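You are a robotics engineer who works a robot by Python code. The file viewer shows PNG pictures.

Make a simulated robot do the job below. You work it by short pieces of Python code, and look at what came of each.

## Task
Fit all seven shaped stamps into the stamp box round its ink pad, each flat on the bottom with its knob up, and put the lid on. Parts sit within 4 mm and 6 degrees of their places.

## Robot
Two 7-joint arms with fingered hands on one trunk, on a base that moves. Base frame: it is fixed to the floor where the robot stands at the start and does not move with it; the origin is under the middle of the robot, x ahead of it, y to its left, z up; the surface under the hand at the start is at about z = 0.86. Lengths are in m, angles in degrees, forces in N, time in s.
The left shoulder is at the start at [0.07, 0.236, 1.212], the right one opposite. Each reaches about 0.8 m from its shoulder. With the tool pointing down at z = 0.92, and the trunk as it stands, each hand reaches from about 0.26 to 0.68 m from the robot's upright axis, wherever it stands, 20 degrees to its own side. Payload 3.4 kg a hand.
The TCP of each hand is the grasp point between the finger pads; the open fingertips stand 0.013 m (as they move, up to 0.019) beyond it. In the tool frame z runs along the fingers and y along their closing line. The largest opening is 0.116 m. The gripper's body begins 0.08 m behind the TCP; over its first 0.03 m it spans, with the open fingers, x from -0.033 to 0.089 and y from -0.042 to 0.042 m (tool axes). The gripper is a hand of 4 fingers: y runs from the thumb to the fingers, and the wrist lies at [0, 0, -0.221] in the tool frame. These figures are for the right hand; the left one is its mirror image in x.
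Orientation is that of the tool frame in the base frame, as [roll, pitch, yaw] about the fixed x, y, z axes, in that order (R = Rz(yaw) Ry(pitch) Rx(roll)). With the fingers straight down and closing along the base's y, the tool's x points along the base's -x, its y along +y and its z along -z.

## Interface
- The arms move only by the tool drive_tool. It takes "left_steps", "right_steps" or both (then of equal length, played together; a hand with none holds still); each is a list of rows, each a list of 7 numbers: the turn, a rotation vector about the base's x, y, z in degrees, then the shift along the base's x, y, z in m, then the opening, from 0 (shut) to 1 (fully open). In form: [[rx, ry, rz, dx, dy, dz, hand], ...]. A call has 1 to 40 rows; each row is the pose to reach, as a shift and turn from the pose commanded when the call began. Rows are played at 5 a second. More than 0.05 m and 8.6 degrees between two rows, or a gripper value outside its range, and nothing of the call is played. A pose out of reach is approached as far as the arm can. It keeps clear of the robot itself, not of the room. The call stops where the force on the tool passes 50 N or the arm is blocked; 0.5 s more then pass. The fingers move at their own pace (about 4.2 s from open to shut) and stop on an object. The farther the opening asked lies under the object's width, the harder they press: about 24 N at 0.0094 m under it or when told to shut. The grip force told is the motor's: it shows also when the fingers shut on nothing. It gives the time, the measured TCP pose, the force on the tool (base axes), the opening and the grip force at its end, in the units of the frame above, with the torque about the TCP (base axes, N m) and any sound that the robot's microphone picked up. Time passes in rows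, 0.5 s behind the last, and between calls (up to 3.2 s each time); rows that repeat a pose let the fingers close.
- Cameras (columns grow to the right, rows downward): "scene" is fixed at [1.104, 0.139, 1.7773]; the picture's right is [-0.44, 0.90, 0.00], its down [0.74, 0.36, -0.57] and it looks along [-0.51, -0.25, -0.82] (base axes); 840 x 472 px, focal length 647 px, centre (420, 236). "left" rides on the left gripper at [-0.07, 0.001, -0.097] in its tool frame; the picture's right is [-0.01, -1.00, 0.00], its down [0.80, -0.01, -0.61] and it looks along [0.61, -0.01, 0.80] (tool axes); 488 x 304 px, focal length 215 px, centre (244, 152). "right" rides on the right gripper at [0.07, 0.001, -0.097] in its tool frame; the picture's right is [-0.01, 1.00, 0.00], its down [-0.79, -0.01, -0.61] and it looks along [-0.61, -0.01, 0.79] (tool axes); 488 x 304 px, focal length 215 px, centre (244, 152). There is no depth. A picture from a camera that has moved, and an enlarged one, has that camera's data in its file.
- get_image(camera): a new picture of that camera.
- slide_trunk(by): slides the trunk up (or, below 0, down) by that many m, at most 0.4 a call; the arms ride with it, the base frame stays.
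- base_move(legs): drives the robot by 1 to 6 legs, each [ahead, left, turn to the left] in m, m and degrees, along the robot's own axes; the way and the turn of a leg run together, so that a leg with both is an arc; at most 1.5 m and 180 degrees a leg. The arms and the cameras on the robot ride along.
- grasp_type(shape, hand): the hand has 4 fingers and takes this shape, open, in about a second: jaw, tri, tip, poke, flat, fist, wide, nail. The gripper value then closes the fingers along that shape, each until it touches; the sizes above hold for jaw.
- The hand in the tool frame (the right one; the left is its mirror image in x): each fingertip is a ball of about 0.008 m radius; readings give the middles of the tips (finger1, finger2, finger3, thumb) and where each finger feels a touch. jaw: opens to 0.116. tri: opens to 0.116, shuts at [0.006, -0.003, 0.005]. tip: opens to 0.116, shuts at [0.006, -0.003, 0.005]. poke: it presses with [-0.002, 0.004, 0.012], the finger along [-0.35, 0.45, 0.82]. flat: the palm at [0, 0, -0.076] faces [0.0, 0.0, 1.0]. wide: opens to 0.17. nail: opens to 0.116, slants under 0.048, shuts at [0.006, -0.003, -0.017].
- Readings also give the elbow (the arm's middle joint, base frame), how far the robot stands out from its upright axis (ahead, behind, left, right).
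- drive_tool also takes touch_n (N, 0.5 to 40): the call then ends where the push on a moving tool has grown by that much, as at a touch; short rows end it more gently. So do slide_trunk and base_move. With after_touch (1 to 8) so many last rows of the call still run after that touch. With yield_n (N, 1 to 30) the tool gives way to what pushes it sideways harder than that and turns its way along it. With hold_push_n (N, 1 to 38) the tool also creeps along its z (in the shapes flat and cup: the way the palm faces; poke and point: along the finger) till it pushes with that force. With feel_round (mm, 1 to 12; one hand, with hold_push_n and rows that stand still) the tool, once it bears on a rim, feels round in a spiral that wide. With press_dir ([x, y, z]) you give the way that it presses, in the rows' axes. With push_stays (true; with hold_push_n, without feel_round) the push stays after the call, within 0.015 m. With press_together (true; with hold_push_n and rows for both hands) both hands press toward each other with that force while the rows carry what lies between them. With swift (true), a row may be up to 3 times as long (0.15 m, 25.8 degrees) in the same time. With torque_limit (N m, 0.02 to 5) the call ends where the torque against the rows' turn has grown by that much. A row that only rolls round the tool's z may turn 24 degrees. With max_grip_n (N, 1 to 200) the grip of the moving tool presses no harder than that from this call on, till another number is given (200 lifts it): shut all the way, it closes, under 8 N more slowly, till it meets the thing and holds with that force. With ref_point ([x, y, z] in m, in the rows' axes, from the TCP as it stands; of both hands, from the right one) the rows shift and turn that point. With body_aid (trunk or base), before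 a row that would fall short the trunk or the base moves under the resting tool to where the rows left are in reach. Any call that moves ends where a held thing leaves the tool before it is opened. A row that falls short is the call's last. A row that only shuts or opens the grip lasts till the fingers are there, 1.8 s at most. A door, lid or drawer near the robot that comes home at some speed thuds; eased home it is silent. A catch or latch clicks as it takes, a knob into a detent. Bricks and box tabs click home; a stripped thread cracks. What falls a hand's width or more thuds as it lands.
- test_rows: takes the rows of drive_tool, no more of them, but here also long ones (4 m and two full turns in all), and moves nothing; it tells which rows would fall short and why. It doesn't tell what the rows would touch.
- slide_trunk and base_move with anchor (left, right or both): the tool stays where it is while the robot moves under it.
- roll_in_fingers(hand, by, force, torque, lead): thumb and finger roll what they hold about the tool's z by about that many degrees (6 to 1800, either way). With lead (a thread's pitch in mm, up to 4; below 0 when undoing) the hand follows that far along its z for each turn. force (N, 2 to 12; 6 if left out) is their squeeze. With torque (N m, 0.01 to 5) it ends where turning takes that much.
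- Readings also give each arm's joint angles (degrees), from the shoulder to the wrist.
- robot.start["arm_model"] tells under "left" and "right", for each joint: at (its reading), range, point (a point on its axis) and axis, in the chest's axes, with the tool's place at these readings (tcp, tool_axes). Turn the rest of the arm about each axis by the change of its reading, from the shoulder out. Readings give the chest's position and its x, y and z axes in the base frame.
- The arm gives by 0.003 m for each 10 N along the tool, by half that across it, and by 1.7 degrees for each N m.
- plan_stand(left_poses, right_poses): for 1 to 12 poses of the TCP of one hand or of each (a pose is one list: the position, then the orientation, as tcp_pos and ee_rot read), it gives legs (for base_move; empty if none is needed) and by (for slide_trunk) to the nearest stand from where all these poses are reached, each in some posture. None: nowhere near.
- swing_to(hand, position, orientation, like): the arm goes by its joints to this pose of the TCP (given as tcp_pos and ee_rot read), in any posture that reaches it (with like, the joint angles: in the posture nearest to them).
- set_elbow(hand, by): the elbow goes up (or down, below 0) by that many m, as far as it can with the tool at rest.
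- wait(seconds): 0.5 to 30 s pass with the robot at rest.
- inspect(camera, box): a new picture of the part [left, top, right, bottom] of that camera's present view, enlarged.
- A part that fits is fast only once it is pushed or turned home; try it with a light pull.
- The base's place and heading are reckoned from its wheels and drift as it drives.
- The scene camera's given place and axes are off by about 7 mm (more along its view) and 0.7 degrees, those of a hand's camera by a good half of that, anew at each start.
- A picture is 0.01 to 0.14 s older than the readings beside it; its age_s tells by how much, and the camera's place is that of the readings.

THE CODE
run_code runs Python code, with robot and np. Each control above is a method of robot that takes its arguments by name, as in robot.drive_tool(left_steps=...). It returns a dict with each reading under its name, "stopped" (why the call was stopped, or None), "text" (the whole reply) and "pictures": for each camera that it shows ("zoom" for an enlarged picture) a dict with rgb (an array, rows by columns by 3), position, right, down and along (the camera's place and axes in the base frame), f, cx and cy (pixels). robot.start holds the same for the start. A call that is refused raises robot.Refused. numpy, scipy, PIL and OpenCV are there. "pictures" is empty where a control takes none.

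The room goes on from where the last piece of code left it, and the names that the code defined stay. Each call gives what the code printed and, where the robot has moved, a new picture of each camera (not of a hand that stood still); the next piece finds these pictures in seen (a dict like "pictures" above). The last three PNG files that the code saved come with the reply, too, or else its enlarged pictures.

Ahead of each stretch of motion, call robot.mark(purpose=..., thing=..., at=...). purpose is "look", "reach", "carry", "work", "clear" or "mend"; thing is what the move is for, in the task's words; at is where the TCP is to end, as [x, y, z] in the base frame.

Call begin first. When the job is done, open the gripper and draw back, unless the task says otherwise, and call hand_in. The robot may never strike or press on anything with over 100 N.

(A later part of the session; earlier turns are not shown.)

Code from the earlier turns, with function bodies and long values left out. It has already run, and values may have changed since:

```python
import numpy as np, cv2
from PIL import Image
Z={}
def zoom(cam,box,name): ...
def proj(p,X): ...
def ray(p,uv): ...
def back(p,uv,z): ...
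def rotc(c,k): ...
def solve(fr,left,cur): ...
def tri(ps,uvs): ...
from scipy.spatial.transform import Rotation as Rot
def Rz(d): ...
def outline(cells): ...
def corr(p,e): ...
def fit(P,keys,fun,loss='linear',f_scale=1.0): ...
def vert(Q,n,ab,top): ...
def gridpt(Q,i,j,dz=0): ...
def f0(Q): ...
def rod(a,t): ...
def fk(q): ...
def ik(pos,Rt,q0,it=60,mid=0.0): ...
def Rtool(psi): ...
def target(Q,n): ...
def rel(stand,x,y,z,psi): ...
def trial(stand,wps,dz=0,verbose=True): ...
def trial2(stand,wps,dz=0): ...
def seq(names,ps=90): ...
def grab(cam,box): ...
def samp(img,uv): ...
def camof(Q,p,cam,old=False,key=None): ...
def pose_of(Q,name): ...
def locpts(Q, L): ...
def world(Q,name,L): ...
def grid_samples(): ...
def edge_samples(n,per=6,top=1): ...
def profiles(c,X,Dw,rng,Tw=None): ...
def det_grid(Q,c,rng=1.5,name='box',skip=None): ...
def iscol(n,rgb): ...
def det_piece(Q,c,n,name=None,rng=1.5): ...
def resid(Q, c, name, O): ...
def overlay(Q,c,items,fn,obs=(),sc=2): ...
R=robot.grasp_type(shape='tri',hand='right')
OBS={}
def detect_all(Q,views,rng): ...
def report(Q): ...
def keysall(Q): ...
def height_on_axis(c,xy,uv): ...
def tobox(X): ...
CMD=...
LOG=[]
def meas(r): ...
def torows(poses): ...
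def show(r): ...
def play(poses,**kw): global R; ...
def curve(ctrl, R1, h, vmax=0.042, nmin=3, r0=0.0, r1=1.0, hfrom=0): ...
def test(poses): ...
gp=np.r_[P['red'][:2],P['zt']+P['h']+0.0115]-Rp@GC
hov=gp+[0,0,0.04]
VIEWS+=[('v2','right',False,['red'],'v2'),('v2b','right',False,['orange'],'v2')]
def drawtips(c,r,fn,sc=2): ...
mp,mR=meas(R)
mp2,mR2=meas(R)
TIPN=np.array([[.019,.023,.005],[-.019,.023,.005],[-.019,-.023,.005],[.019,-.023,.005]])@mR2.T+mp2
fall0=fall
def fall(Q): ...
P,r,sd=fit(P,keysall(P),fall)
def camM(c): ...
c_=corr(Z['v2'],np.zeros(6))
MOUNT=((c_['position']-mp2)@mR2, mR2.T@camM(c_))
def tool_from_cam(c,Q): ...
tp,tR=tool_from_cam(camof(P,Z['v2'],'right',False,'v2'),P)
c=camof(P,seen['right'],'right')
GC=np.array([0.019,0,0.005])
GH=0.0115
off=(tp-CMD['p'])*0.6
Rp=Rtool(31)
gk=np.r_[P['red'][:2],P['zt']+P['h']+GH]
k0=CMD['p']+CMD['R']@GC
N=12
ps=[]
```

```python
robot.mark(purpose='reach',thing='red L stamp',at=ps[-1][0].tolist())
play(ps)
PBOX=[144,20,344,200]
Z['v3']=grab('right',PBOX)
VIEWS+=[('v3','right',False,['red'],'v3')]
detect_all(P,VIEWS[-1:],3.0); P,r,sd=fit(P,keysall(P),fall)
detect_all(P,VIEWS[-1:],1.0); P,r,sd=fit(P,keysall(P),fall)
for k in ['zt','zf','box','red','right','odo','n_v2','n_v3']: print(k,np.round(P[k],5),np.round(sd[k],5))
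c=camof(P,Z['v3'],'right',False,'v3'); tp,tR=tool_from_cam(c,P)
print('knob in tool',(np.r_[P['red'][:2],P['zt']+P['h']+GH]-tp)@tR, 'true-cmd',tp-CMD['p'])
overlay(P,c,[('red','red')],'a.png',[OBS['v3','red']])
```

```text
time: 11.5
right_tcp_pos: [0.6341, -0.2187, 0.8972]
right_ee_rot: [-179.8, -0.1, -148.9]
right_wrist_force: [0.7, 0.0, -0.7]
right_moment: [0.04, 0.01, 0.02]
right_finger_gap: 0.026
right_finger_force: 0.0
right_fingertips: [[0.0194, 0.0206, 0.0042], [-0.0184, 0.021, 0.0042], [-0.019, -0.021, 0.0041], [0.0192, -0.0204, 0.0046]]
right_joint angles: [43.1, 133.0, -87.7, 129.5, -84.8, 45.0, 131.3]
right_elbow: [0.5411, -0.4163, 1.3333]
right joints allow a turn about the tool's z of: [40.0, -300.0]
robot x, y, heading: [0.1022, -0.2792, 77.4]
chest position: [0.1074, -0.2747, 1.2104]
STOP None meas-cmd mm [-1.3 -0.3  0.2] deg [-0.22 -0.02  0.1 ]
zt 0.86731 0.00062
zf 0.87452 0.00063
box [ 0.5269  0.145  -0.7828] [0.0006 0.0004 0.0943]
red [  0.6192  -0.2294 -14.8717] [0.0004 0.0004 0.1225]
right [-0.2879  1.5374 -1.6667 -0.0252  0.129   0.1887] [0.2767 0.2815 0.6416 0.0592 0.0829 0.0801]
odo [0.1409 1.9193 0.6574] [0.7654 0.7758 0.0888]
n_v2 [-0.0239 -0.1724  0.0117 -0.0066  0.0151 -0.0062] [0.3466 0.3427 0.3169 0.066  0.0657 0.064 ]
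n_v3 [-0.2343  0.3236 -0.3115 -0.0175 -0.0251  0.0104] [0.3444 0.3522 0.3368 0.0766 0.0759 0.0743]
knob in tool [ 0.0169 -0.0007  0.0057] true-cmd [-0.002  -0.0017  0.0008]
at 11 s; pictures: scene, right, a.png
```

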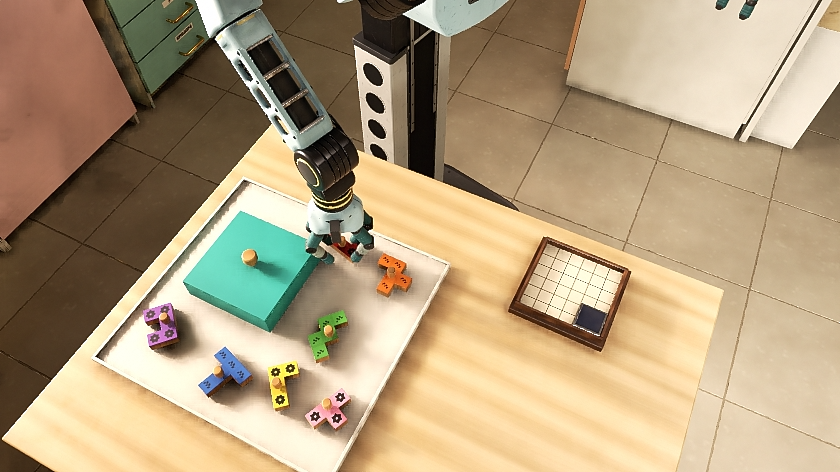

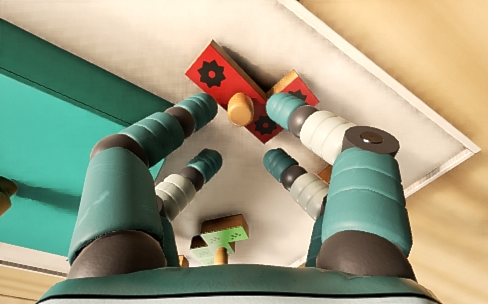

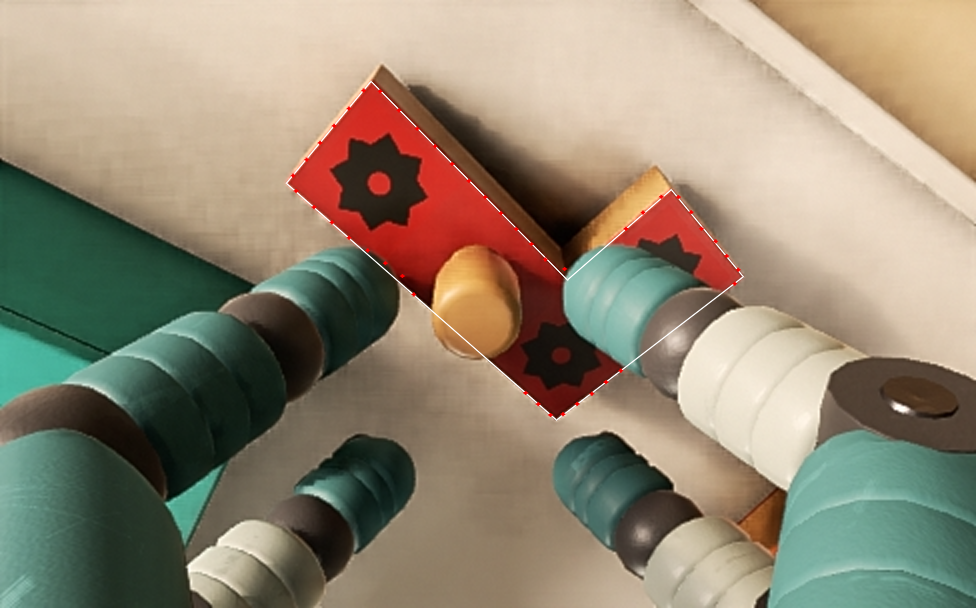

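```python
d=np.r_[P['red'][:2],P['zt']+P['h']+GH]-(tp+tR@GC); print(d)
p1=CMD['p']+d
play([(p1,CMD['R'],0.225)]+[(p1,CMD['R'],0.05)]*5,max_grip_n=14)
def rob(e,s=0.15): e=e/s; return np.sign(e)*np.sqrt(np.log1p(e*e))
def fit_held(cams,n,init,rngs=(4,2,1),tilt_sd=5):
    Q=dict(P); Q['held']=np.array(init,float)
    for rng in rngs:
        O=[det_piece(Q,c,n,'held',rng) for c in cams]; i0=Q['held'].copy()
        Q,r,sd=fit(Q,['held'],lambda q:np.concatenate([rob(resid(q,c,'held',o),0.15*rng) for c,o in zip(cams,O)]+[(q['held']-np.array(init))/[.005,.005,5,.003,tilt_sd,tilt_sd]]))
    print('held',n,np.round(Q['held'],4),'sd',np.round(sd['held'],4),[(len(o),round(float(np.median(np.abs(resid(Q,c,'held',o)))),2)) for c,o in zip(cams,O) if len(o)])
    return Q,O
Z['v4']=grab('right',[164,25,344,155]); c=camof(P,Z['v4'],'right'); tp,tR=tool_from_cam(c,P)
Q,O=fit_held([c],'red',[*P['red'],P['zt'],0,0])
hR,ht=pose_of(Q,'held'); print('knob in tool',(ht+hR@[0,0,P['h']+GH]-tp)@tR)
overlay(Q,c,[('red','held')],'a.png',O)
```

```text
[ 0.0022  0.0004 -0.0007]
time: 13.3
right_tcp_pos: [0.6353, -0.2199, 0.898]
right_ee_rot: [-179.8, -0.1, -148.9]
right_wrist_force: [-0.1, -1.1, -0.7]
right_mean force: [-0.14, 0.06, -0.09]
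right_moment: [0.0, -0.01, 0.0]
right_finger_gap: 0.0103
right_finger_force: 12.0
right_fingertips: [[0.0189, 0.0104, 0.0032], [-0.019, 0.0046, 0.0014], [-0.0185, -0.006, 0.0022], [0.0183, -0.0128, 0.0044]]
right_touch: [[0.0186, 0.0056, 0.0038], -, -, [0.0192, -0.0068, 0.0038]]
right_joint angles: [43.1, 132.7, -87.7, 129.1, -84.7, 45.0, 131.1]
right_elbow: [0.5422, -0.4151, 1.3311]
right joints allow a turn about the tool's z of: [40.0, -300.0]
robot x, y, heading: [0.1022, -0.2792, 77.4]
chest position: [0.1074, -0.2747, 1.2104]
STOP None meas-cmd mm [-2.2 -2.   1.7] deg [-0.22 -0.02  0.1 ]
held red [  0.6189  -0.2303 -14.0497   0.8671  -1.2456   0.1251] sd [0.0001 0.0001 0.1367 0.0002 0.3995 0.363 ] [(40, 0.06)]
knob in tool [ 0.0177 -0.0006  0.0036]
at 13 s; pictures: scene, right, a.png
```

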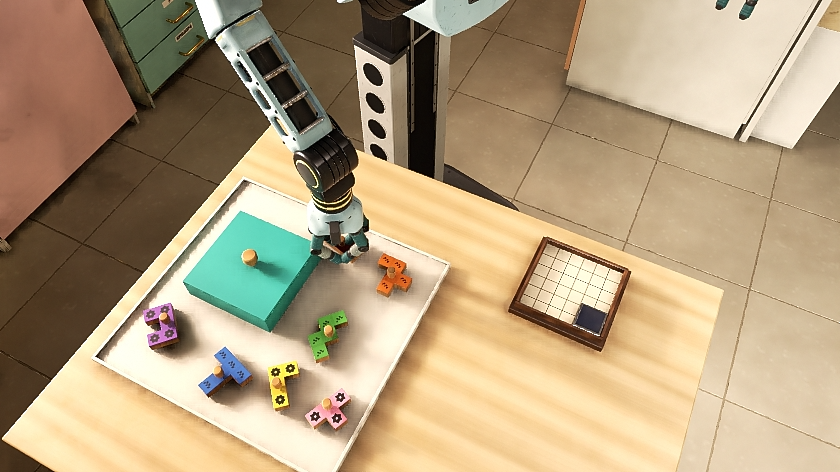

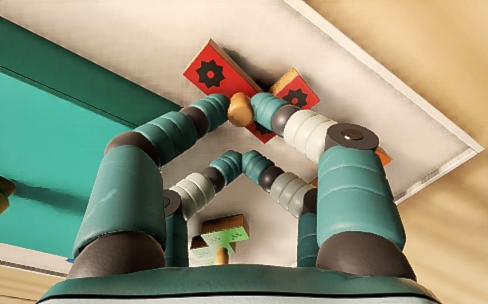

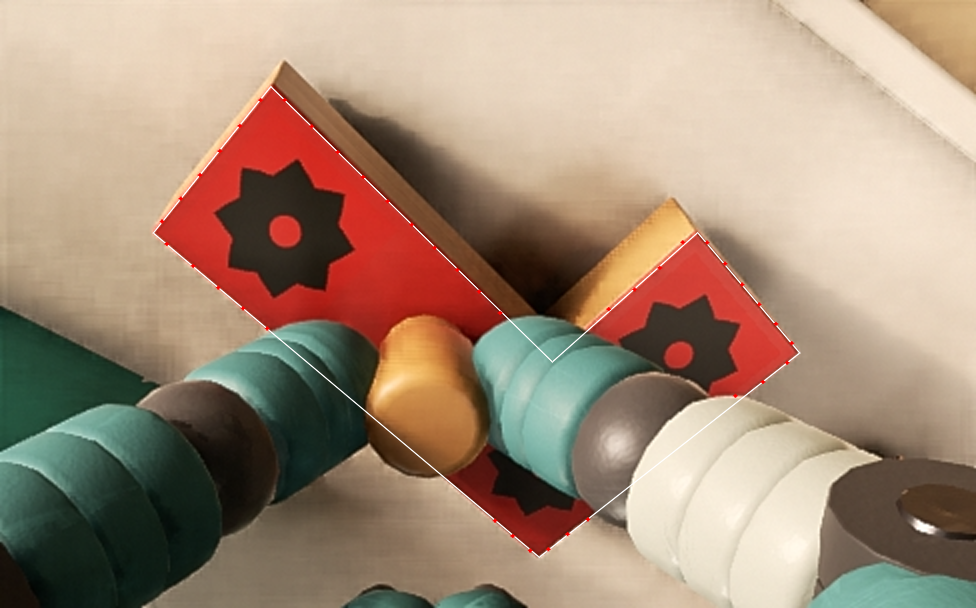

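```python
def inhand(Q,c):
    tp,tR=tool_from_cam(c,P); hR,ht=pose_of(Q,'held'); return tR.T@hR,(ht-tp)@tR
def carry_path(tgt_p,tgt_R,h,zc,nmin=14,**kw):
    a=np.r_[CMD['p'][:2],zc]; b=np.r_[tgt_p[:2],zc]
    return curve([a,a,a,b,b,b,tgt_p],tgt_R,h,nmin=nmin,r0=0.18,r1=0.85,vmax=0.047,**kw)
iR,it=inhand(Q,c); T=target(P,'red')
tgR=Rz(T[2]-Q['held'][2])@CMD['R']; tgp=np.r_[T[:2],P['zf']+0.019]-tgR@it-np.array([-.001,-.001,0.0005])
ps=carry_path(tgp,tgR,CMD['h'],0.96); print(np.array([p[0] for p in ps]))
if test(ps):
    robot.mark(purpose='carry',thing='red L stamp',at=(tgp-[0,0,0.019]).tolist()); play(ps)
    Z['v5']=grab('right',[134,10,354,170]); Image.fromarray(Z['v5']['rgb']).resize((976,608),Image.LANCZOS).save('a.png')
    Z['s5']=grab('scene',[490,250,640,350]); Image.fromarray(Z['s5']['rgb']).save('b.png')
```

```text
[[ 0.6375 -0.2179  0.9011]
 [ 0.6375 -0.2179  0.9151]
 [ 0.6371 -0.2146  0.9375]
 [ 0.6342 -0.1893  0.9521]
 [ 0.6299 -0.153   0.9564]
 [ 0.6251 -0.1117  0.9582]
 [ 0.62   -0.0674  0.959 ]
 [ 0.6147 -0.0221  0.9592]
 [ 0.6095  0.0221  0.9591]
 [ 0.6047  0.0635  0.9584]
 [ 0.6004  0.1     0.9569]
 [ 0.5969  0.1301  0.9534]
 [ 0.595   0.1468  0.9403]
 [ 0.5949  0.1475  0.9263]
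 [ 0.5949  0.1475  0.9215]]
TEST 15 every row is in reach
time: 16.8
right_tcp_pos: [0.5945, 0.1473, 0.9222]
right_ee_rot: [-179.7, -0.2, -135.8]
right_wrist_force: [-0.2, 0.6, -0.6]
right_moment: [0.01, -0.01, -0.02]
right_finger_gap: 0.0066
right_finger_force: 0.1
right_fingertips: [[0.0196, 0.0068, 0.0023], [-0.0194, 0.007, 0.0024], [-0.0193, -0.0082, 0.003], [0.0194, -0.0098, 0.0042]]
right_joint angles: [53.6, 54.9, -48.9, 80.9, -111.5, 96.3, 140.7]
right_elbow: [0.5933, -0.1592, 1.12]
right joints allow a turn about the tool's z of: [30.0, -310.0]
robot x, y, heading: [0.1022, -0.2792, 77.4]
chest position: [0.1072, -0.2732, 1.2111]
stopped in row 15 (right hand): the held thing left the tool; the commanded pose is now the measured one
STOP stopped in row 15 (right hand): the held thing left the tool; the commanded pose is now the measured one meas-cmd mm [-0.4 -0.2  0.7] deg [-0.35 -0.07 -0.07]
at 17 s; pictures: scene, right, a.png, b.png
```

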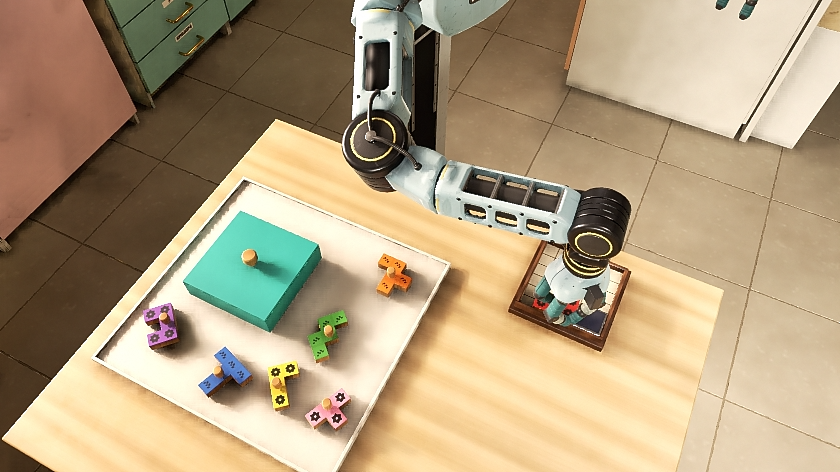

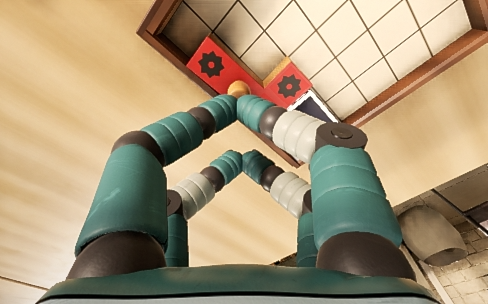

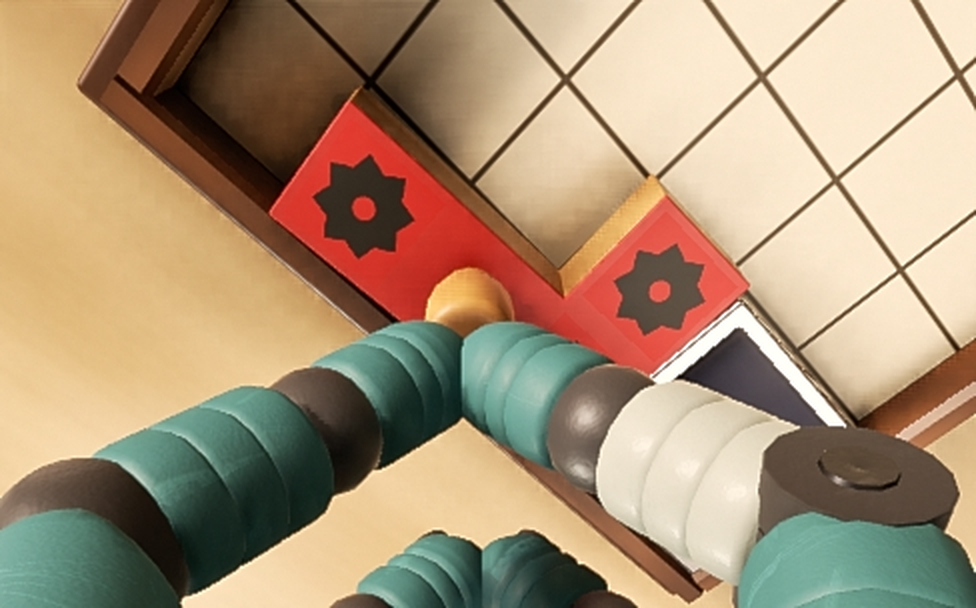

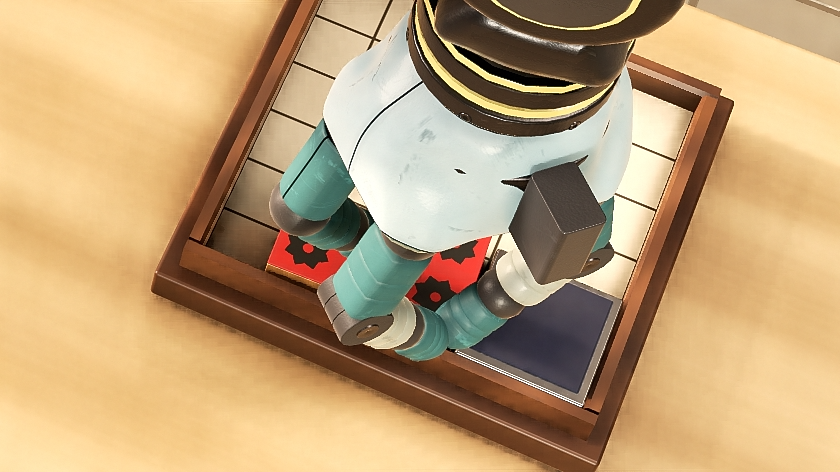

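```python
def cam_by_grid(p,extra=(),rngs=(3,1),name='box',Q0=None):
    Q=dict(Q0 or P); Q['n_t']=np.zeros(6)
    for rng in rngs:
        c=camof(Q,p,'right',False,'t'); O=[(name,det_grid(Q,c,rng,name))]+[(e,det_piece(Q,c,e.split('_')[0],e,rng)) for e in extra]
        Q,r,sd=fit(Q,['n_t'],lambda q:np.concatenate([rob(resid(q,camof(q,p,'right',False,'t'),nm,o),(0.06 if nm==name else 0.15)*rng) for nm,o in O]+[q['n_t']/[.6,.6,.6,.1,.1,.1]]))
    c=camof(Q,p,'right',False,'t'); print('cam',np.round(Q['n_t'],2),[(nm,len(o),round(float(np.median(np.abs(resid(Q,c,nm,o)))),2)) for nm,o in O if len(o)])
    return c,[o for _,o in O]
c,Og=cam_by_grid(Z['v5'])
T=target(P,'red'); Q,O=fit_held([c,camof(P,Z['s5'],'scene')],'red',[*T,P['zf'],0,0]); print(T,P['zf'])
overlay(Q,c,[('red','held'),('box','box')],'a.png',O[:1]+Og)
def knobview(c,xy,top,sc=20):
    # resample the picture onto the upright plane through the knob's axis, facing the camera
    d=np.r_[xy,top]-c['position']; a=np.cross(d,[0,0,1.]); a/=np.linalg.norm(a); el=np.arctan2(-d[2],np.linalg.norm(d[:2]))
    up=np.cross(a,d); up/=np.linalg.norm(up)
    u,v=np.meshgrid(np.arange(-12,12,1/sc),np.arange(24,-8,-1/sc))
    X=np.r_[xy,top]+1e-3*(u[...,None]*a+v[...,None]*up)
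    uv=proj(c,X.reshape(-1,3)).reshape(*u.shape,2).astype(np.float32)-.5
    im=cv2.remap(c['rgb'],uv[...,0],uv[...,1],cv2.INTER_CUBIC)
    for h in range(0,22,2):
        y=int((24-h*np.cos(el))*sc); cv2.line(im,(0,y),(70,y),(0,0,0),1); cv2.line(im,(410,y),(480,y),(0,0,0),1); cv2.putText(im,str(h),(2,y-2),0,.45,(0,0,0),1)
    for x in(-7,7): cv2.line(im,((12+x)*sc,0),((12+x)*sc,32*sc),(0,0,255),1)
    print('elev',np.degrees(el)); return im
cf=camof(P,Z['r_far'],'right',True,'r0'); top=P['zt']+P['h']
Image.fromarray(np.hstack([knobview(cf,P['green'][:2],top),knobview(cf,P['pink'][:2],top),knobview(camof(P,Z['v2b'],'right',False,'v2'),P['orange'][:2],top)])).save('b.png')
p=grab('right',[190,70,290,132]); Image.fromarray(p['rgb']).resize((976,608),Image.LANCZOS).save('c.png')
```

```text
cam [-0.28  0.09  0.77 -0.03 -0.05  0.03] [('box', 45, 0.01)]
held red [ 0.581   0.1325  2.0806  0.8775  1.661  -0.7344] sd [0.0002 0.0001 0.1147 0.0002 0.5528 0.7515] [(44, 0.09), (16, 0.38)]
[ 0.5817  0.1332 -0.7828] 0.8745240544723347
elev 35.28054799577525
elev 29.657032772948043
elev 42.90362837364719
at 17 s; pictures: a.png, b.png, c.png
```

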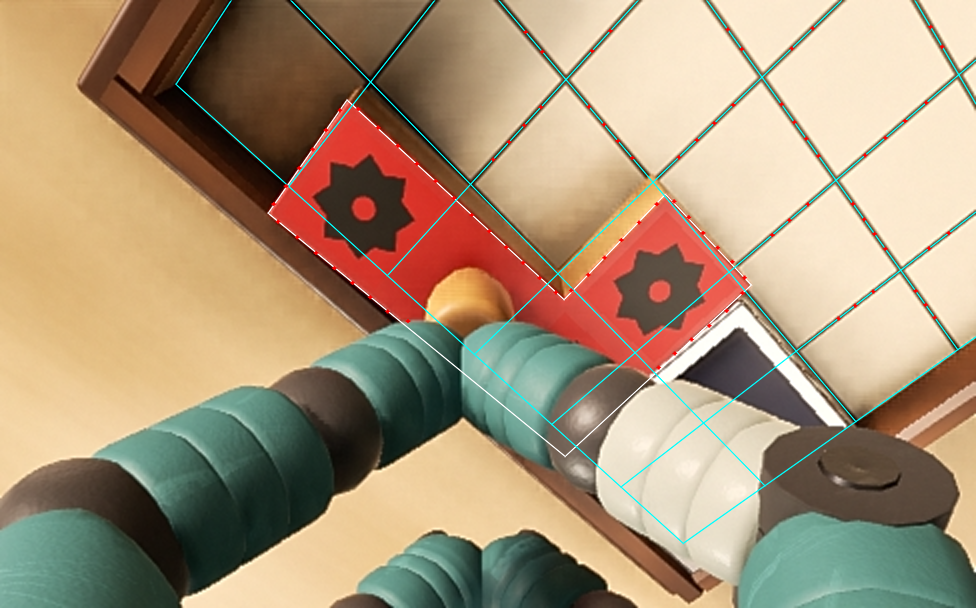

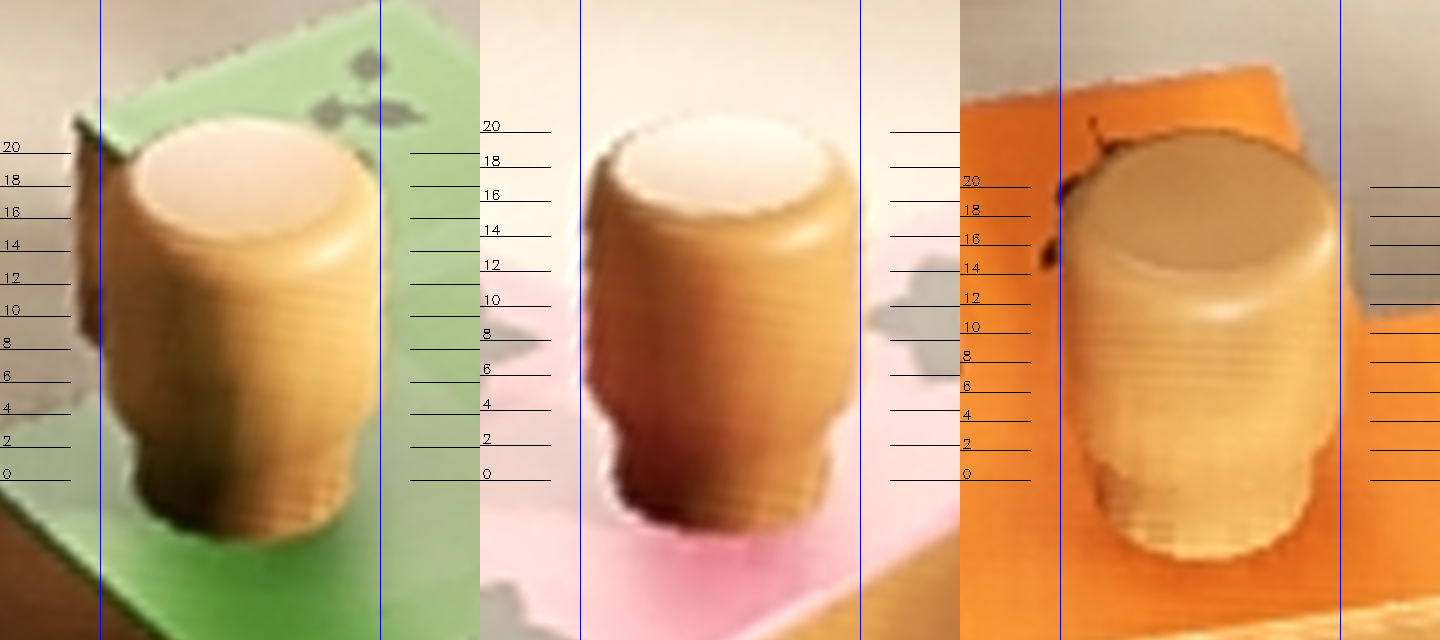

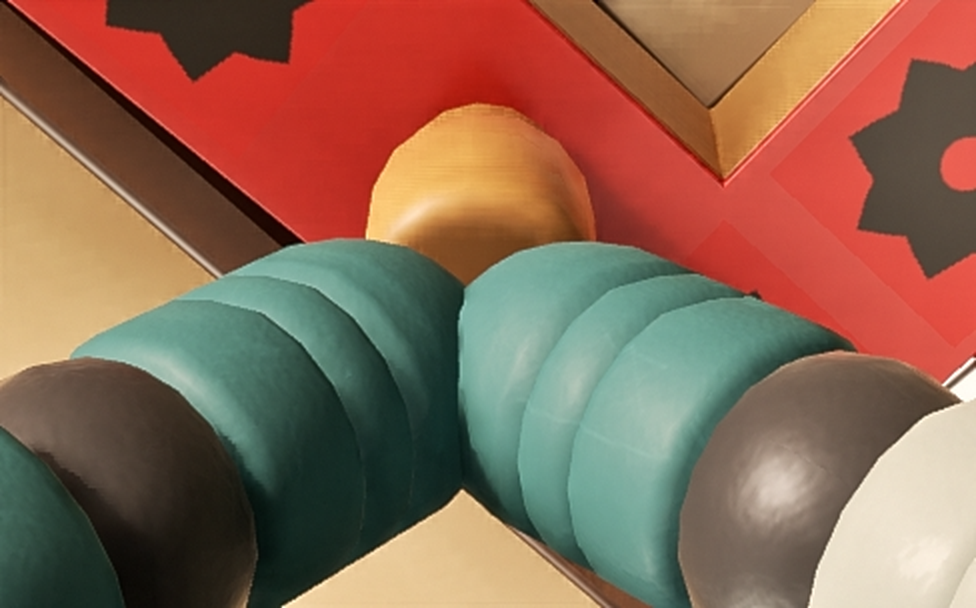

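```python
r_=robot.get_image(camera='right'); print(r_['text'])
Z['v5c']=grab('right',[174,22,324,122]); Z['v5d']=grab('right',[134,0,400,166])
c,Og=cam_by_grid(Z['v5d']); 
def samecam(c,p):
    q=dict(p); 
    for k in ['position','right','down','along']: q[k]=c[k]
    return q
c2=samecam(c,Z['v5c'])
Q,O=fit_held([c2],'red',Q['held'],rngs=(1.5,1))
overlay(Q,c2,[('red','held')],'a.png',O[:1],sc=3)
p=grab('scene',[515,280,595,330]); Image.fromarray(p['rgb']).save('b.png')
p=grab('left',[420,0,488,100]); Image.fromarray(p['rgb']).resize((976,608),Image.LANCZOS).save('c.png')
```

```text
taken
cam [-0.29  0.13  0.79 -0.02 -0.05  0.03] [('box', 68, 0.01)]
held red [ 0.581   0.1325  1.9308  0.8777  1.5438 -1.085 ] sd [0.0002 0.0002 0.1523 0.0002 0.7152 0.7005] [(44, 0.04)]
at 17 s; pictures: a.png, b.png, c.png
```

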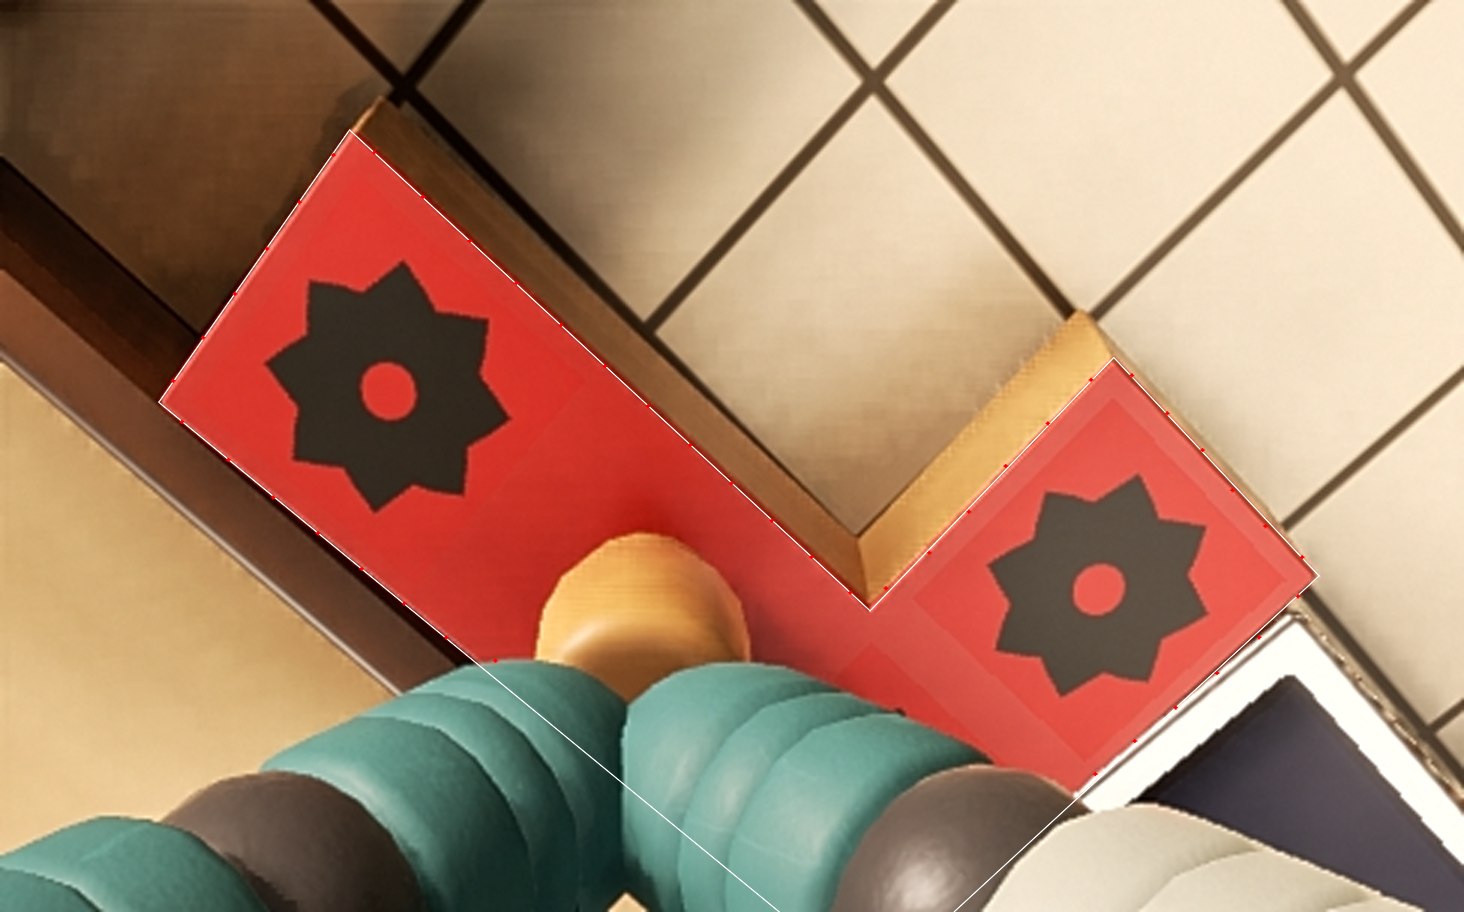

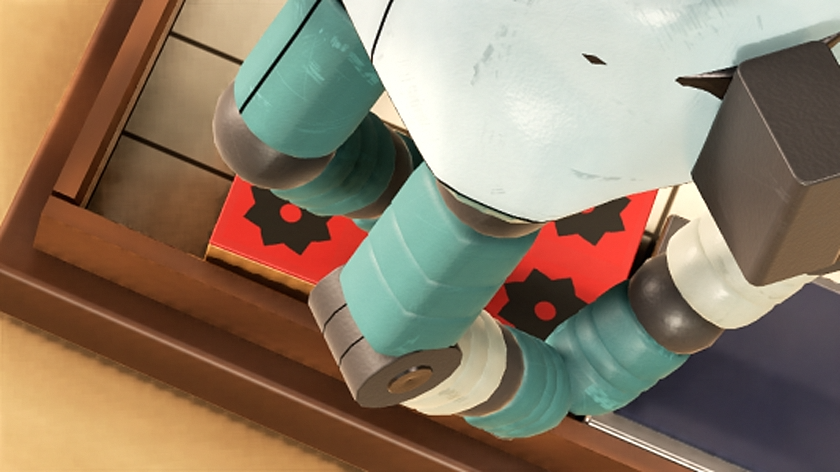

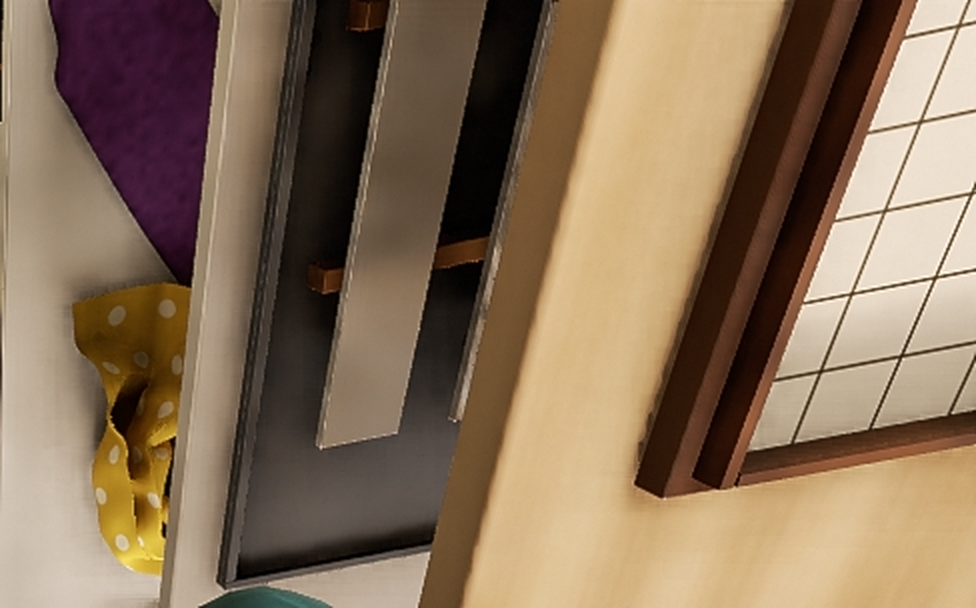

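```python
cs=camof(P,grab('scene',[515,280,595,330]),'scene')
for a,b in [((388,391),(291,213)),((160,402),(209,243)),((1098,589),(595,203))]:
    X,e=tri([c2,cs],[np.array(a)/3,np.array(b)]); print(tobox(X),np.round(e,1).ravel())
for dz in [0.0134,0.015,0.0165]:
    F=back(c2,np.array([[388,391],[1098,589]])/3,P['zf']+dz); print(dz,np.linalg.norm(F[0]-F[1]),tobox(F))
for dz in [0,0.003]:
    print(tobox(back(c2,np.array([[380,97],[858,540],[1080,310]])/3,P['zf']+dz)))
    print(tobox(back(c2,np.array([[351,130],[870,608],[1114,357],[1317,576],[160,402]])/3,P['zf']+dz+P['h'])))
print(robot.test_rows(right_steps=[[0,0,0,0,0,0,0.05]])['text'])
cs2=camof(P,grab('scene',[505,230,637,354]),'scene'); Og2=det_grid(P,cs2,1.5); print(len(Og2),np.round(resid(P,cs2,'box',Og2),2))
```

```text
[[ 55.0843 -33.8267  16.1114]] [ 0.2  0.2 -0.3 -0.1]
[[ 66.1902 -43.9678  15.4649]] [ 0.1  0.1 -0.1 -0. ]
[[30.8282 10.0286 16.0064]] [ 4.1  1.5 -5.4  1. ]
0.0134 0.05020390915930379 [[ 55.8958 -33.6484  13.4   ]
 [ 31.5269  10.2445  13.4   ]]
0.015 0.049605255737826134 [[ 55.4212 -33.7826  15.    ]
 [ 31.3428   9.5869  15.    ]]
0.0165 0.04904401815519083 [[ 54.9762 -33.9085  16.5   ]
 [ 31.1703   8.9703  16.5   ]]
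[[ 45.5973 -44.8052   0.    ]
 [ 43.4119  -0.223    0.    ]
 [ 21.3734  -1.047    0.    ]]
[[ 45.5478 -44.9571  13.4   ]
 [ 43.5965  -0.136   13.4   ]
 [ 21.1522  -1.1905  13.4   ]
 [ 20.2863  20.4072  13.4   ]
 [ 66.9747 -43.9706  13.4   ]]
[[ 44.9976 -44.8073   3.    ]
 [ 42.8566  -1.1314   3.    ]
 [ 21.266   -1.9386   3.    ]]
[[ 44.8892 -44.956   16.4   ]
 [ 42.9816  -1.137   16.4   ]
 [ 21.039   -2.1679  16.4   ]
 [ 20.1925  18.9469  16.4   ]
 [ 65.837  -43.9915  16.4   ]]
every row is in reach
right fingertips at the last pose, as now bent (base frame): [[0.575, 0.138, 0.919], [0.602, 0.166, 0.919], [0.613, 0.154, 0.919], [0.587, 0.126, 0.918]]
20 [ 0.05 -0.    0.05  0.04 -0.01  0.06  0.37 -0.04 -0.01  0.03  0.06 -0.07 -0.03 -0.02 -0.02  0.01 -1.25  0.02  0.06  0.04]
at 17 s; pictures: scene, 139_zoom.png, 141_zoom.png
```

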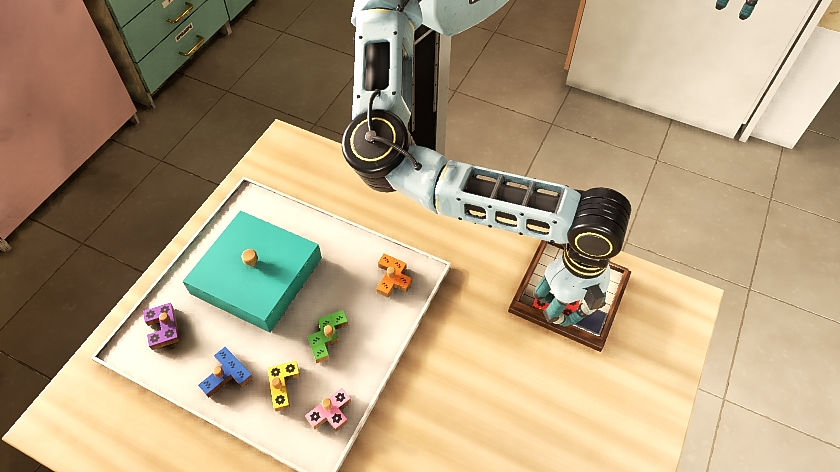

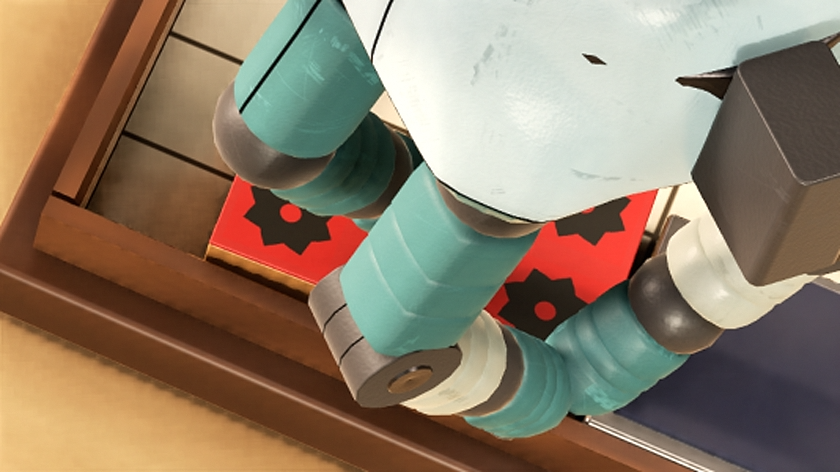

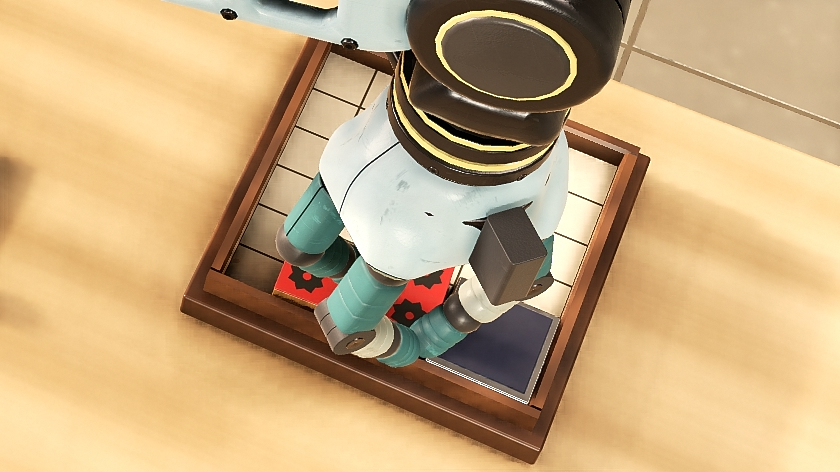

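```python
P['zt']-=0.016-P['h']; P['h']=0.016
P['red_in']=np.array(Q['held'][:3])
def fit_rest(cams,name,rngs=(2,1)):
    global P
    n=name.split('_')[0]; Q=dict(P)
    for rng in rngs:
        O=[det_piece(Q,c,n,name,rng) for c in cams]
        Q,r,sd=fit(Q,[name],lambda q:np.concatenate([rob(resid(q,c,name,o),0.15*rng) for c,o in zip(cams,O)]+[(q[name]-P[name])/[.005,.005,5]]))
    P[name]=Q[name]; T=target(P,n)
    print(name,'off nominal mm',np.round(tobox(np.r_[Q[name][:2],0])[0,:2]-tobox(np.r_[T[:2],0])[0,:2],2),'deg',round(Q[name][2]-T[2],2),[(len(o),round(float(np.median(np.abs(resid(Q,c,name,o)))),2)) for c,o in zip(cams,O) if len(o)])
    return O
fit_rest([c2],'red_in')
tp,tR=tool_from_cam(c,P); print(tp,meas(R)[0],Rot.from_matrix(tR).as_euler('xyz',degrees=True))
CMD.update(p=tp.copy(),R=tR.copy())
GH=0.0095; GC=np.array([0.019,0,0.0045])
Rp=Rtool(45.5); gp=np.r_[P['red_in'][:2],P['zf']+P['h']+GH]-Rp@GC; print(gp)
p0=CMD['p']
ps=[(np.r_[gp[:2],p0[2]+0.001],Rp,0.225)]*4+[(np.r_[gp[:2],p0[2]*(1-s)+gp[2]*s],Rp,0.225) for s in (.15,.5,.85,1)]
robot.mark(purpose='mend',thing='red L stamp',at=gp.tolist())
play(ps)
def look(box=(134,0,400,166),extra=()):
    c,Og=cam_by_grid(grab('right',box),extra); c2=samecam(c,grab('right',[164,35,334,150])); tp,tR=tool_from_cam(c,P)
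    print('true-cmd',np.round((tp-CMD['p'])*1e3,2),np.round(Rot.from_matrix(tR@CMD['R'].T).as_rotvec(degrees=True),2)); return c,c2,tp,tR
c,c2,tp,tR=look(); O=fit_rest([c2],'red_in')
print('knob in tool',(np.r_[P['red_in'][:2],P['zf']+P['h']+GH]-tp)@tR)
overlay(P,c2,[('red','red_in')],'a.png',O)
```

```text
red_in off nominal mm [-0.83 -1.05] deg 2.54 [(44, 0.09)]
[0.5932 0.1468 0.9219] [0.5945 0.1473 0.9222] [-179.6842   -0.2862 -136.0234]
[0.5942 0.1457 0.9045]
time: 18.7
right_tcp_pos: [0.5951, 0.1452, 0.9057]
right_ee_rot: [179.8, -0.2, -134.1]
right_wrist_force: [-0.1, 0.4, 1.9]
right_moment: [0.0, 0.09, -0.01]
right_finger_gap: 0.0262
right_finger_force: 0.1
right_fingertips: [[0.0187, 0.0218, 0.0053], [-0.0184, 0.0211, 0.0051], [-0.0191, -0.0214, 0.005], [0.0191, -0.0207, 0.0044]]
right_touch: [[0.0174, 0.0225, 0.014], -, -, -]
right_joint angles: [51.7, 55.3, -49.3, 80.7, -111.5, 93.5, 138.6]
right_elbow: [0.5898, -0.1629, 1.1176]
right joints allow a turn about the tool's z of: [30.0, -310.0]
robot x, y, heading: [0.1022, -0.2792, 77.4]
chest position: [0.1069, -0.2734, 1.2112]
STOP None meas-cmd mm [ 0.9 -0.5  1.2] deg [-0.    0.28  0.4 ]
cam [-0.29 -0.45  0.08 -0.   -0.01 -0.01] [('box', 58, 0.0)]
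true-cmd [-0.03 -1.02  0.77] [0.03 0.26 0.18]
red_in off nominal mm [-0.85 -1.1 ] deg 2.6 [(45, 0.1)]
knob in tool [0.0183 0.0007 0.0053]
at 19 s; pictures: scene, right, a.png
```

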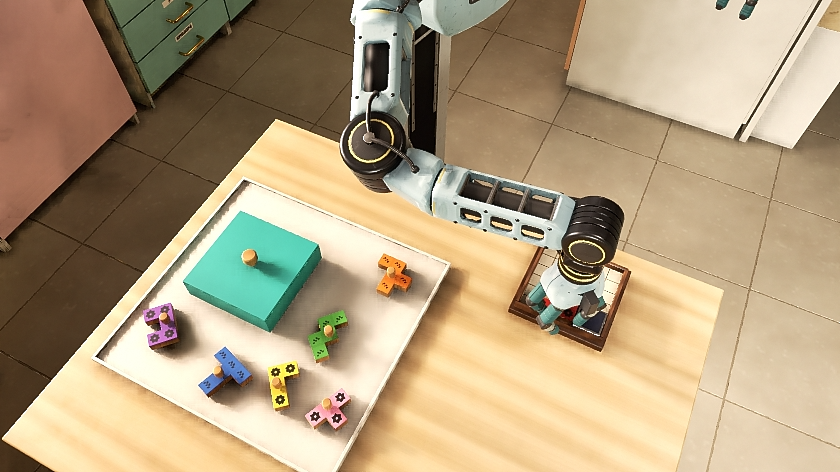

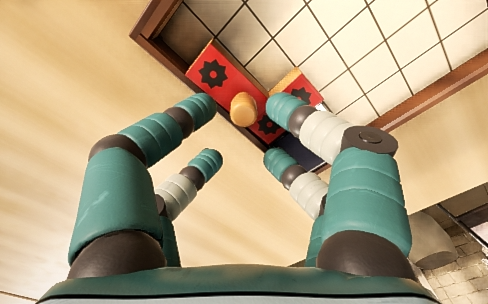

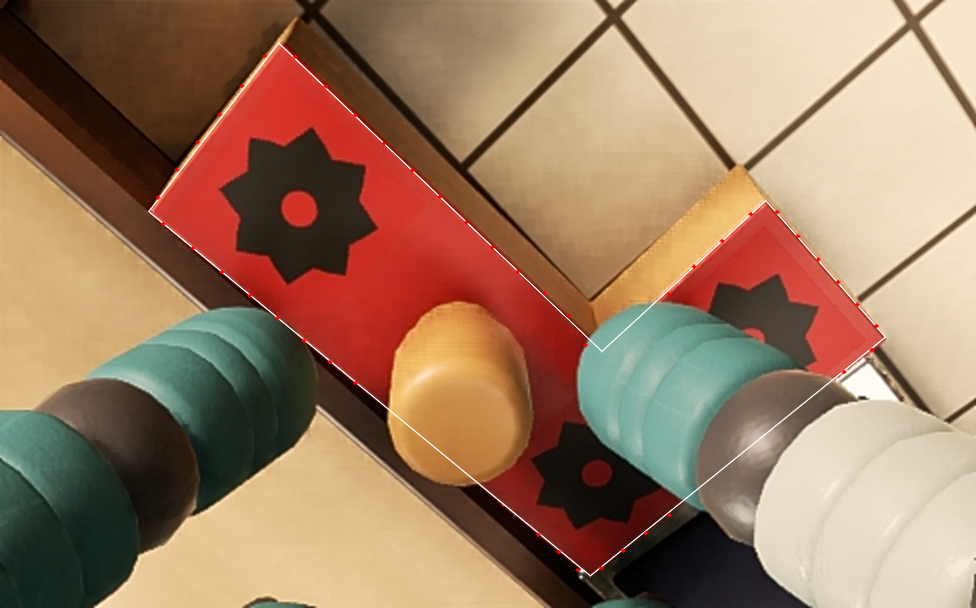

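```python
p1=CMD['p']+[0,0,0.0005]+CMD['R']@[-0.0005,0.0005,0]
play([(p1,CMD['R'],0.0)]*7,max_grip_n=5)
c,c2,tp,tR=look()
Q,O=fit_held([c2],'red',[*P['red_in'],P['zf'],0,0],rngs=(2,1))
hR,ht=pose_of(Q,'held'); print('knob in tool',(ht+hR@[0,0,P['h']+GH]-tp)@tR,'box',tobox(ht))
overlay(Q,c2,[('red','held')],'a.png',O)
print(robot.test_rows(right_steps=[[0,0,0,0,0,0,0.0]])['text'])
```

```text
time: 21.5
right_tcp_pos: [0.595, 0.1468, 0.9054]
right_ee_rot: [179.9, 0.1, -134.2]
right_wrist_force: [-0.4, 0.3, 0.3]
right_mean force: [-0.21, 0.13, -0.09]
right_moment: [0.01, -0.03, 0.01]
right_finger_gap: 0.0099
right_finger_force: 2.8
right_fingertips: [[0.0194, 0.0119, 0.0032], [-0.0196, 0.0067, 0.004], [-0.0184, -0.0061, 0.0037], [0.019, -0.0155, 0.0038]]
right_touch: [[0.0191, 0.0048, 0.0043], -, -, [0.0198, -0.0096, 0.0047]]
right_joint angles: [51.9, 55.1, -49.4, 80.5, -111.7, 93.6, 138.6]
right_elbow: [0.5917, -0.163, 1.118]
right joints allow a turn about the tool's z of: [30.0, -310.0]
robot x, y, heading: [0.1022, -0.2792, 77.4]
chest position: [0.1072, -0.2733, 1.2111]
STOP None meas-cmd mm [0.8 0.4 0.4] deg [0.14 0.   0.3 ]
cam [-0.2  -0.38  1.74 -0.07 -0.02 -0.04] [('box', 58, 0.01)]
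true-cmd [-0.14 -0.59 -0.01] [-0.    0.22  0.13]
held red [ 0.5802  0.1303 -4.9092  0.8747 -0.0581  0.5553] sd [0.0002 0.0001 0.1583 0.0002 0.4307 0.5419] [(35, 0.07)]
knob in tool [ 0.0206 -0.0012  0.0049] box [[ 53.5161 -13.9432   0.1753]]
every row is in reach
right fingertips at the last pose, as now bent (base frame): [[0.573, 0.141, 0.901], [0.603, 0.164, 0.901], [0.612, 0.156, 0.901], [0.592, 0.122, 0.901]]
at 22 s; pictures: scene, right, a.png
```

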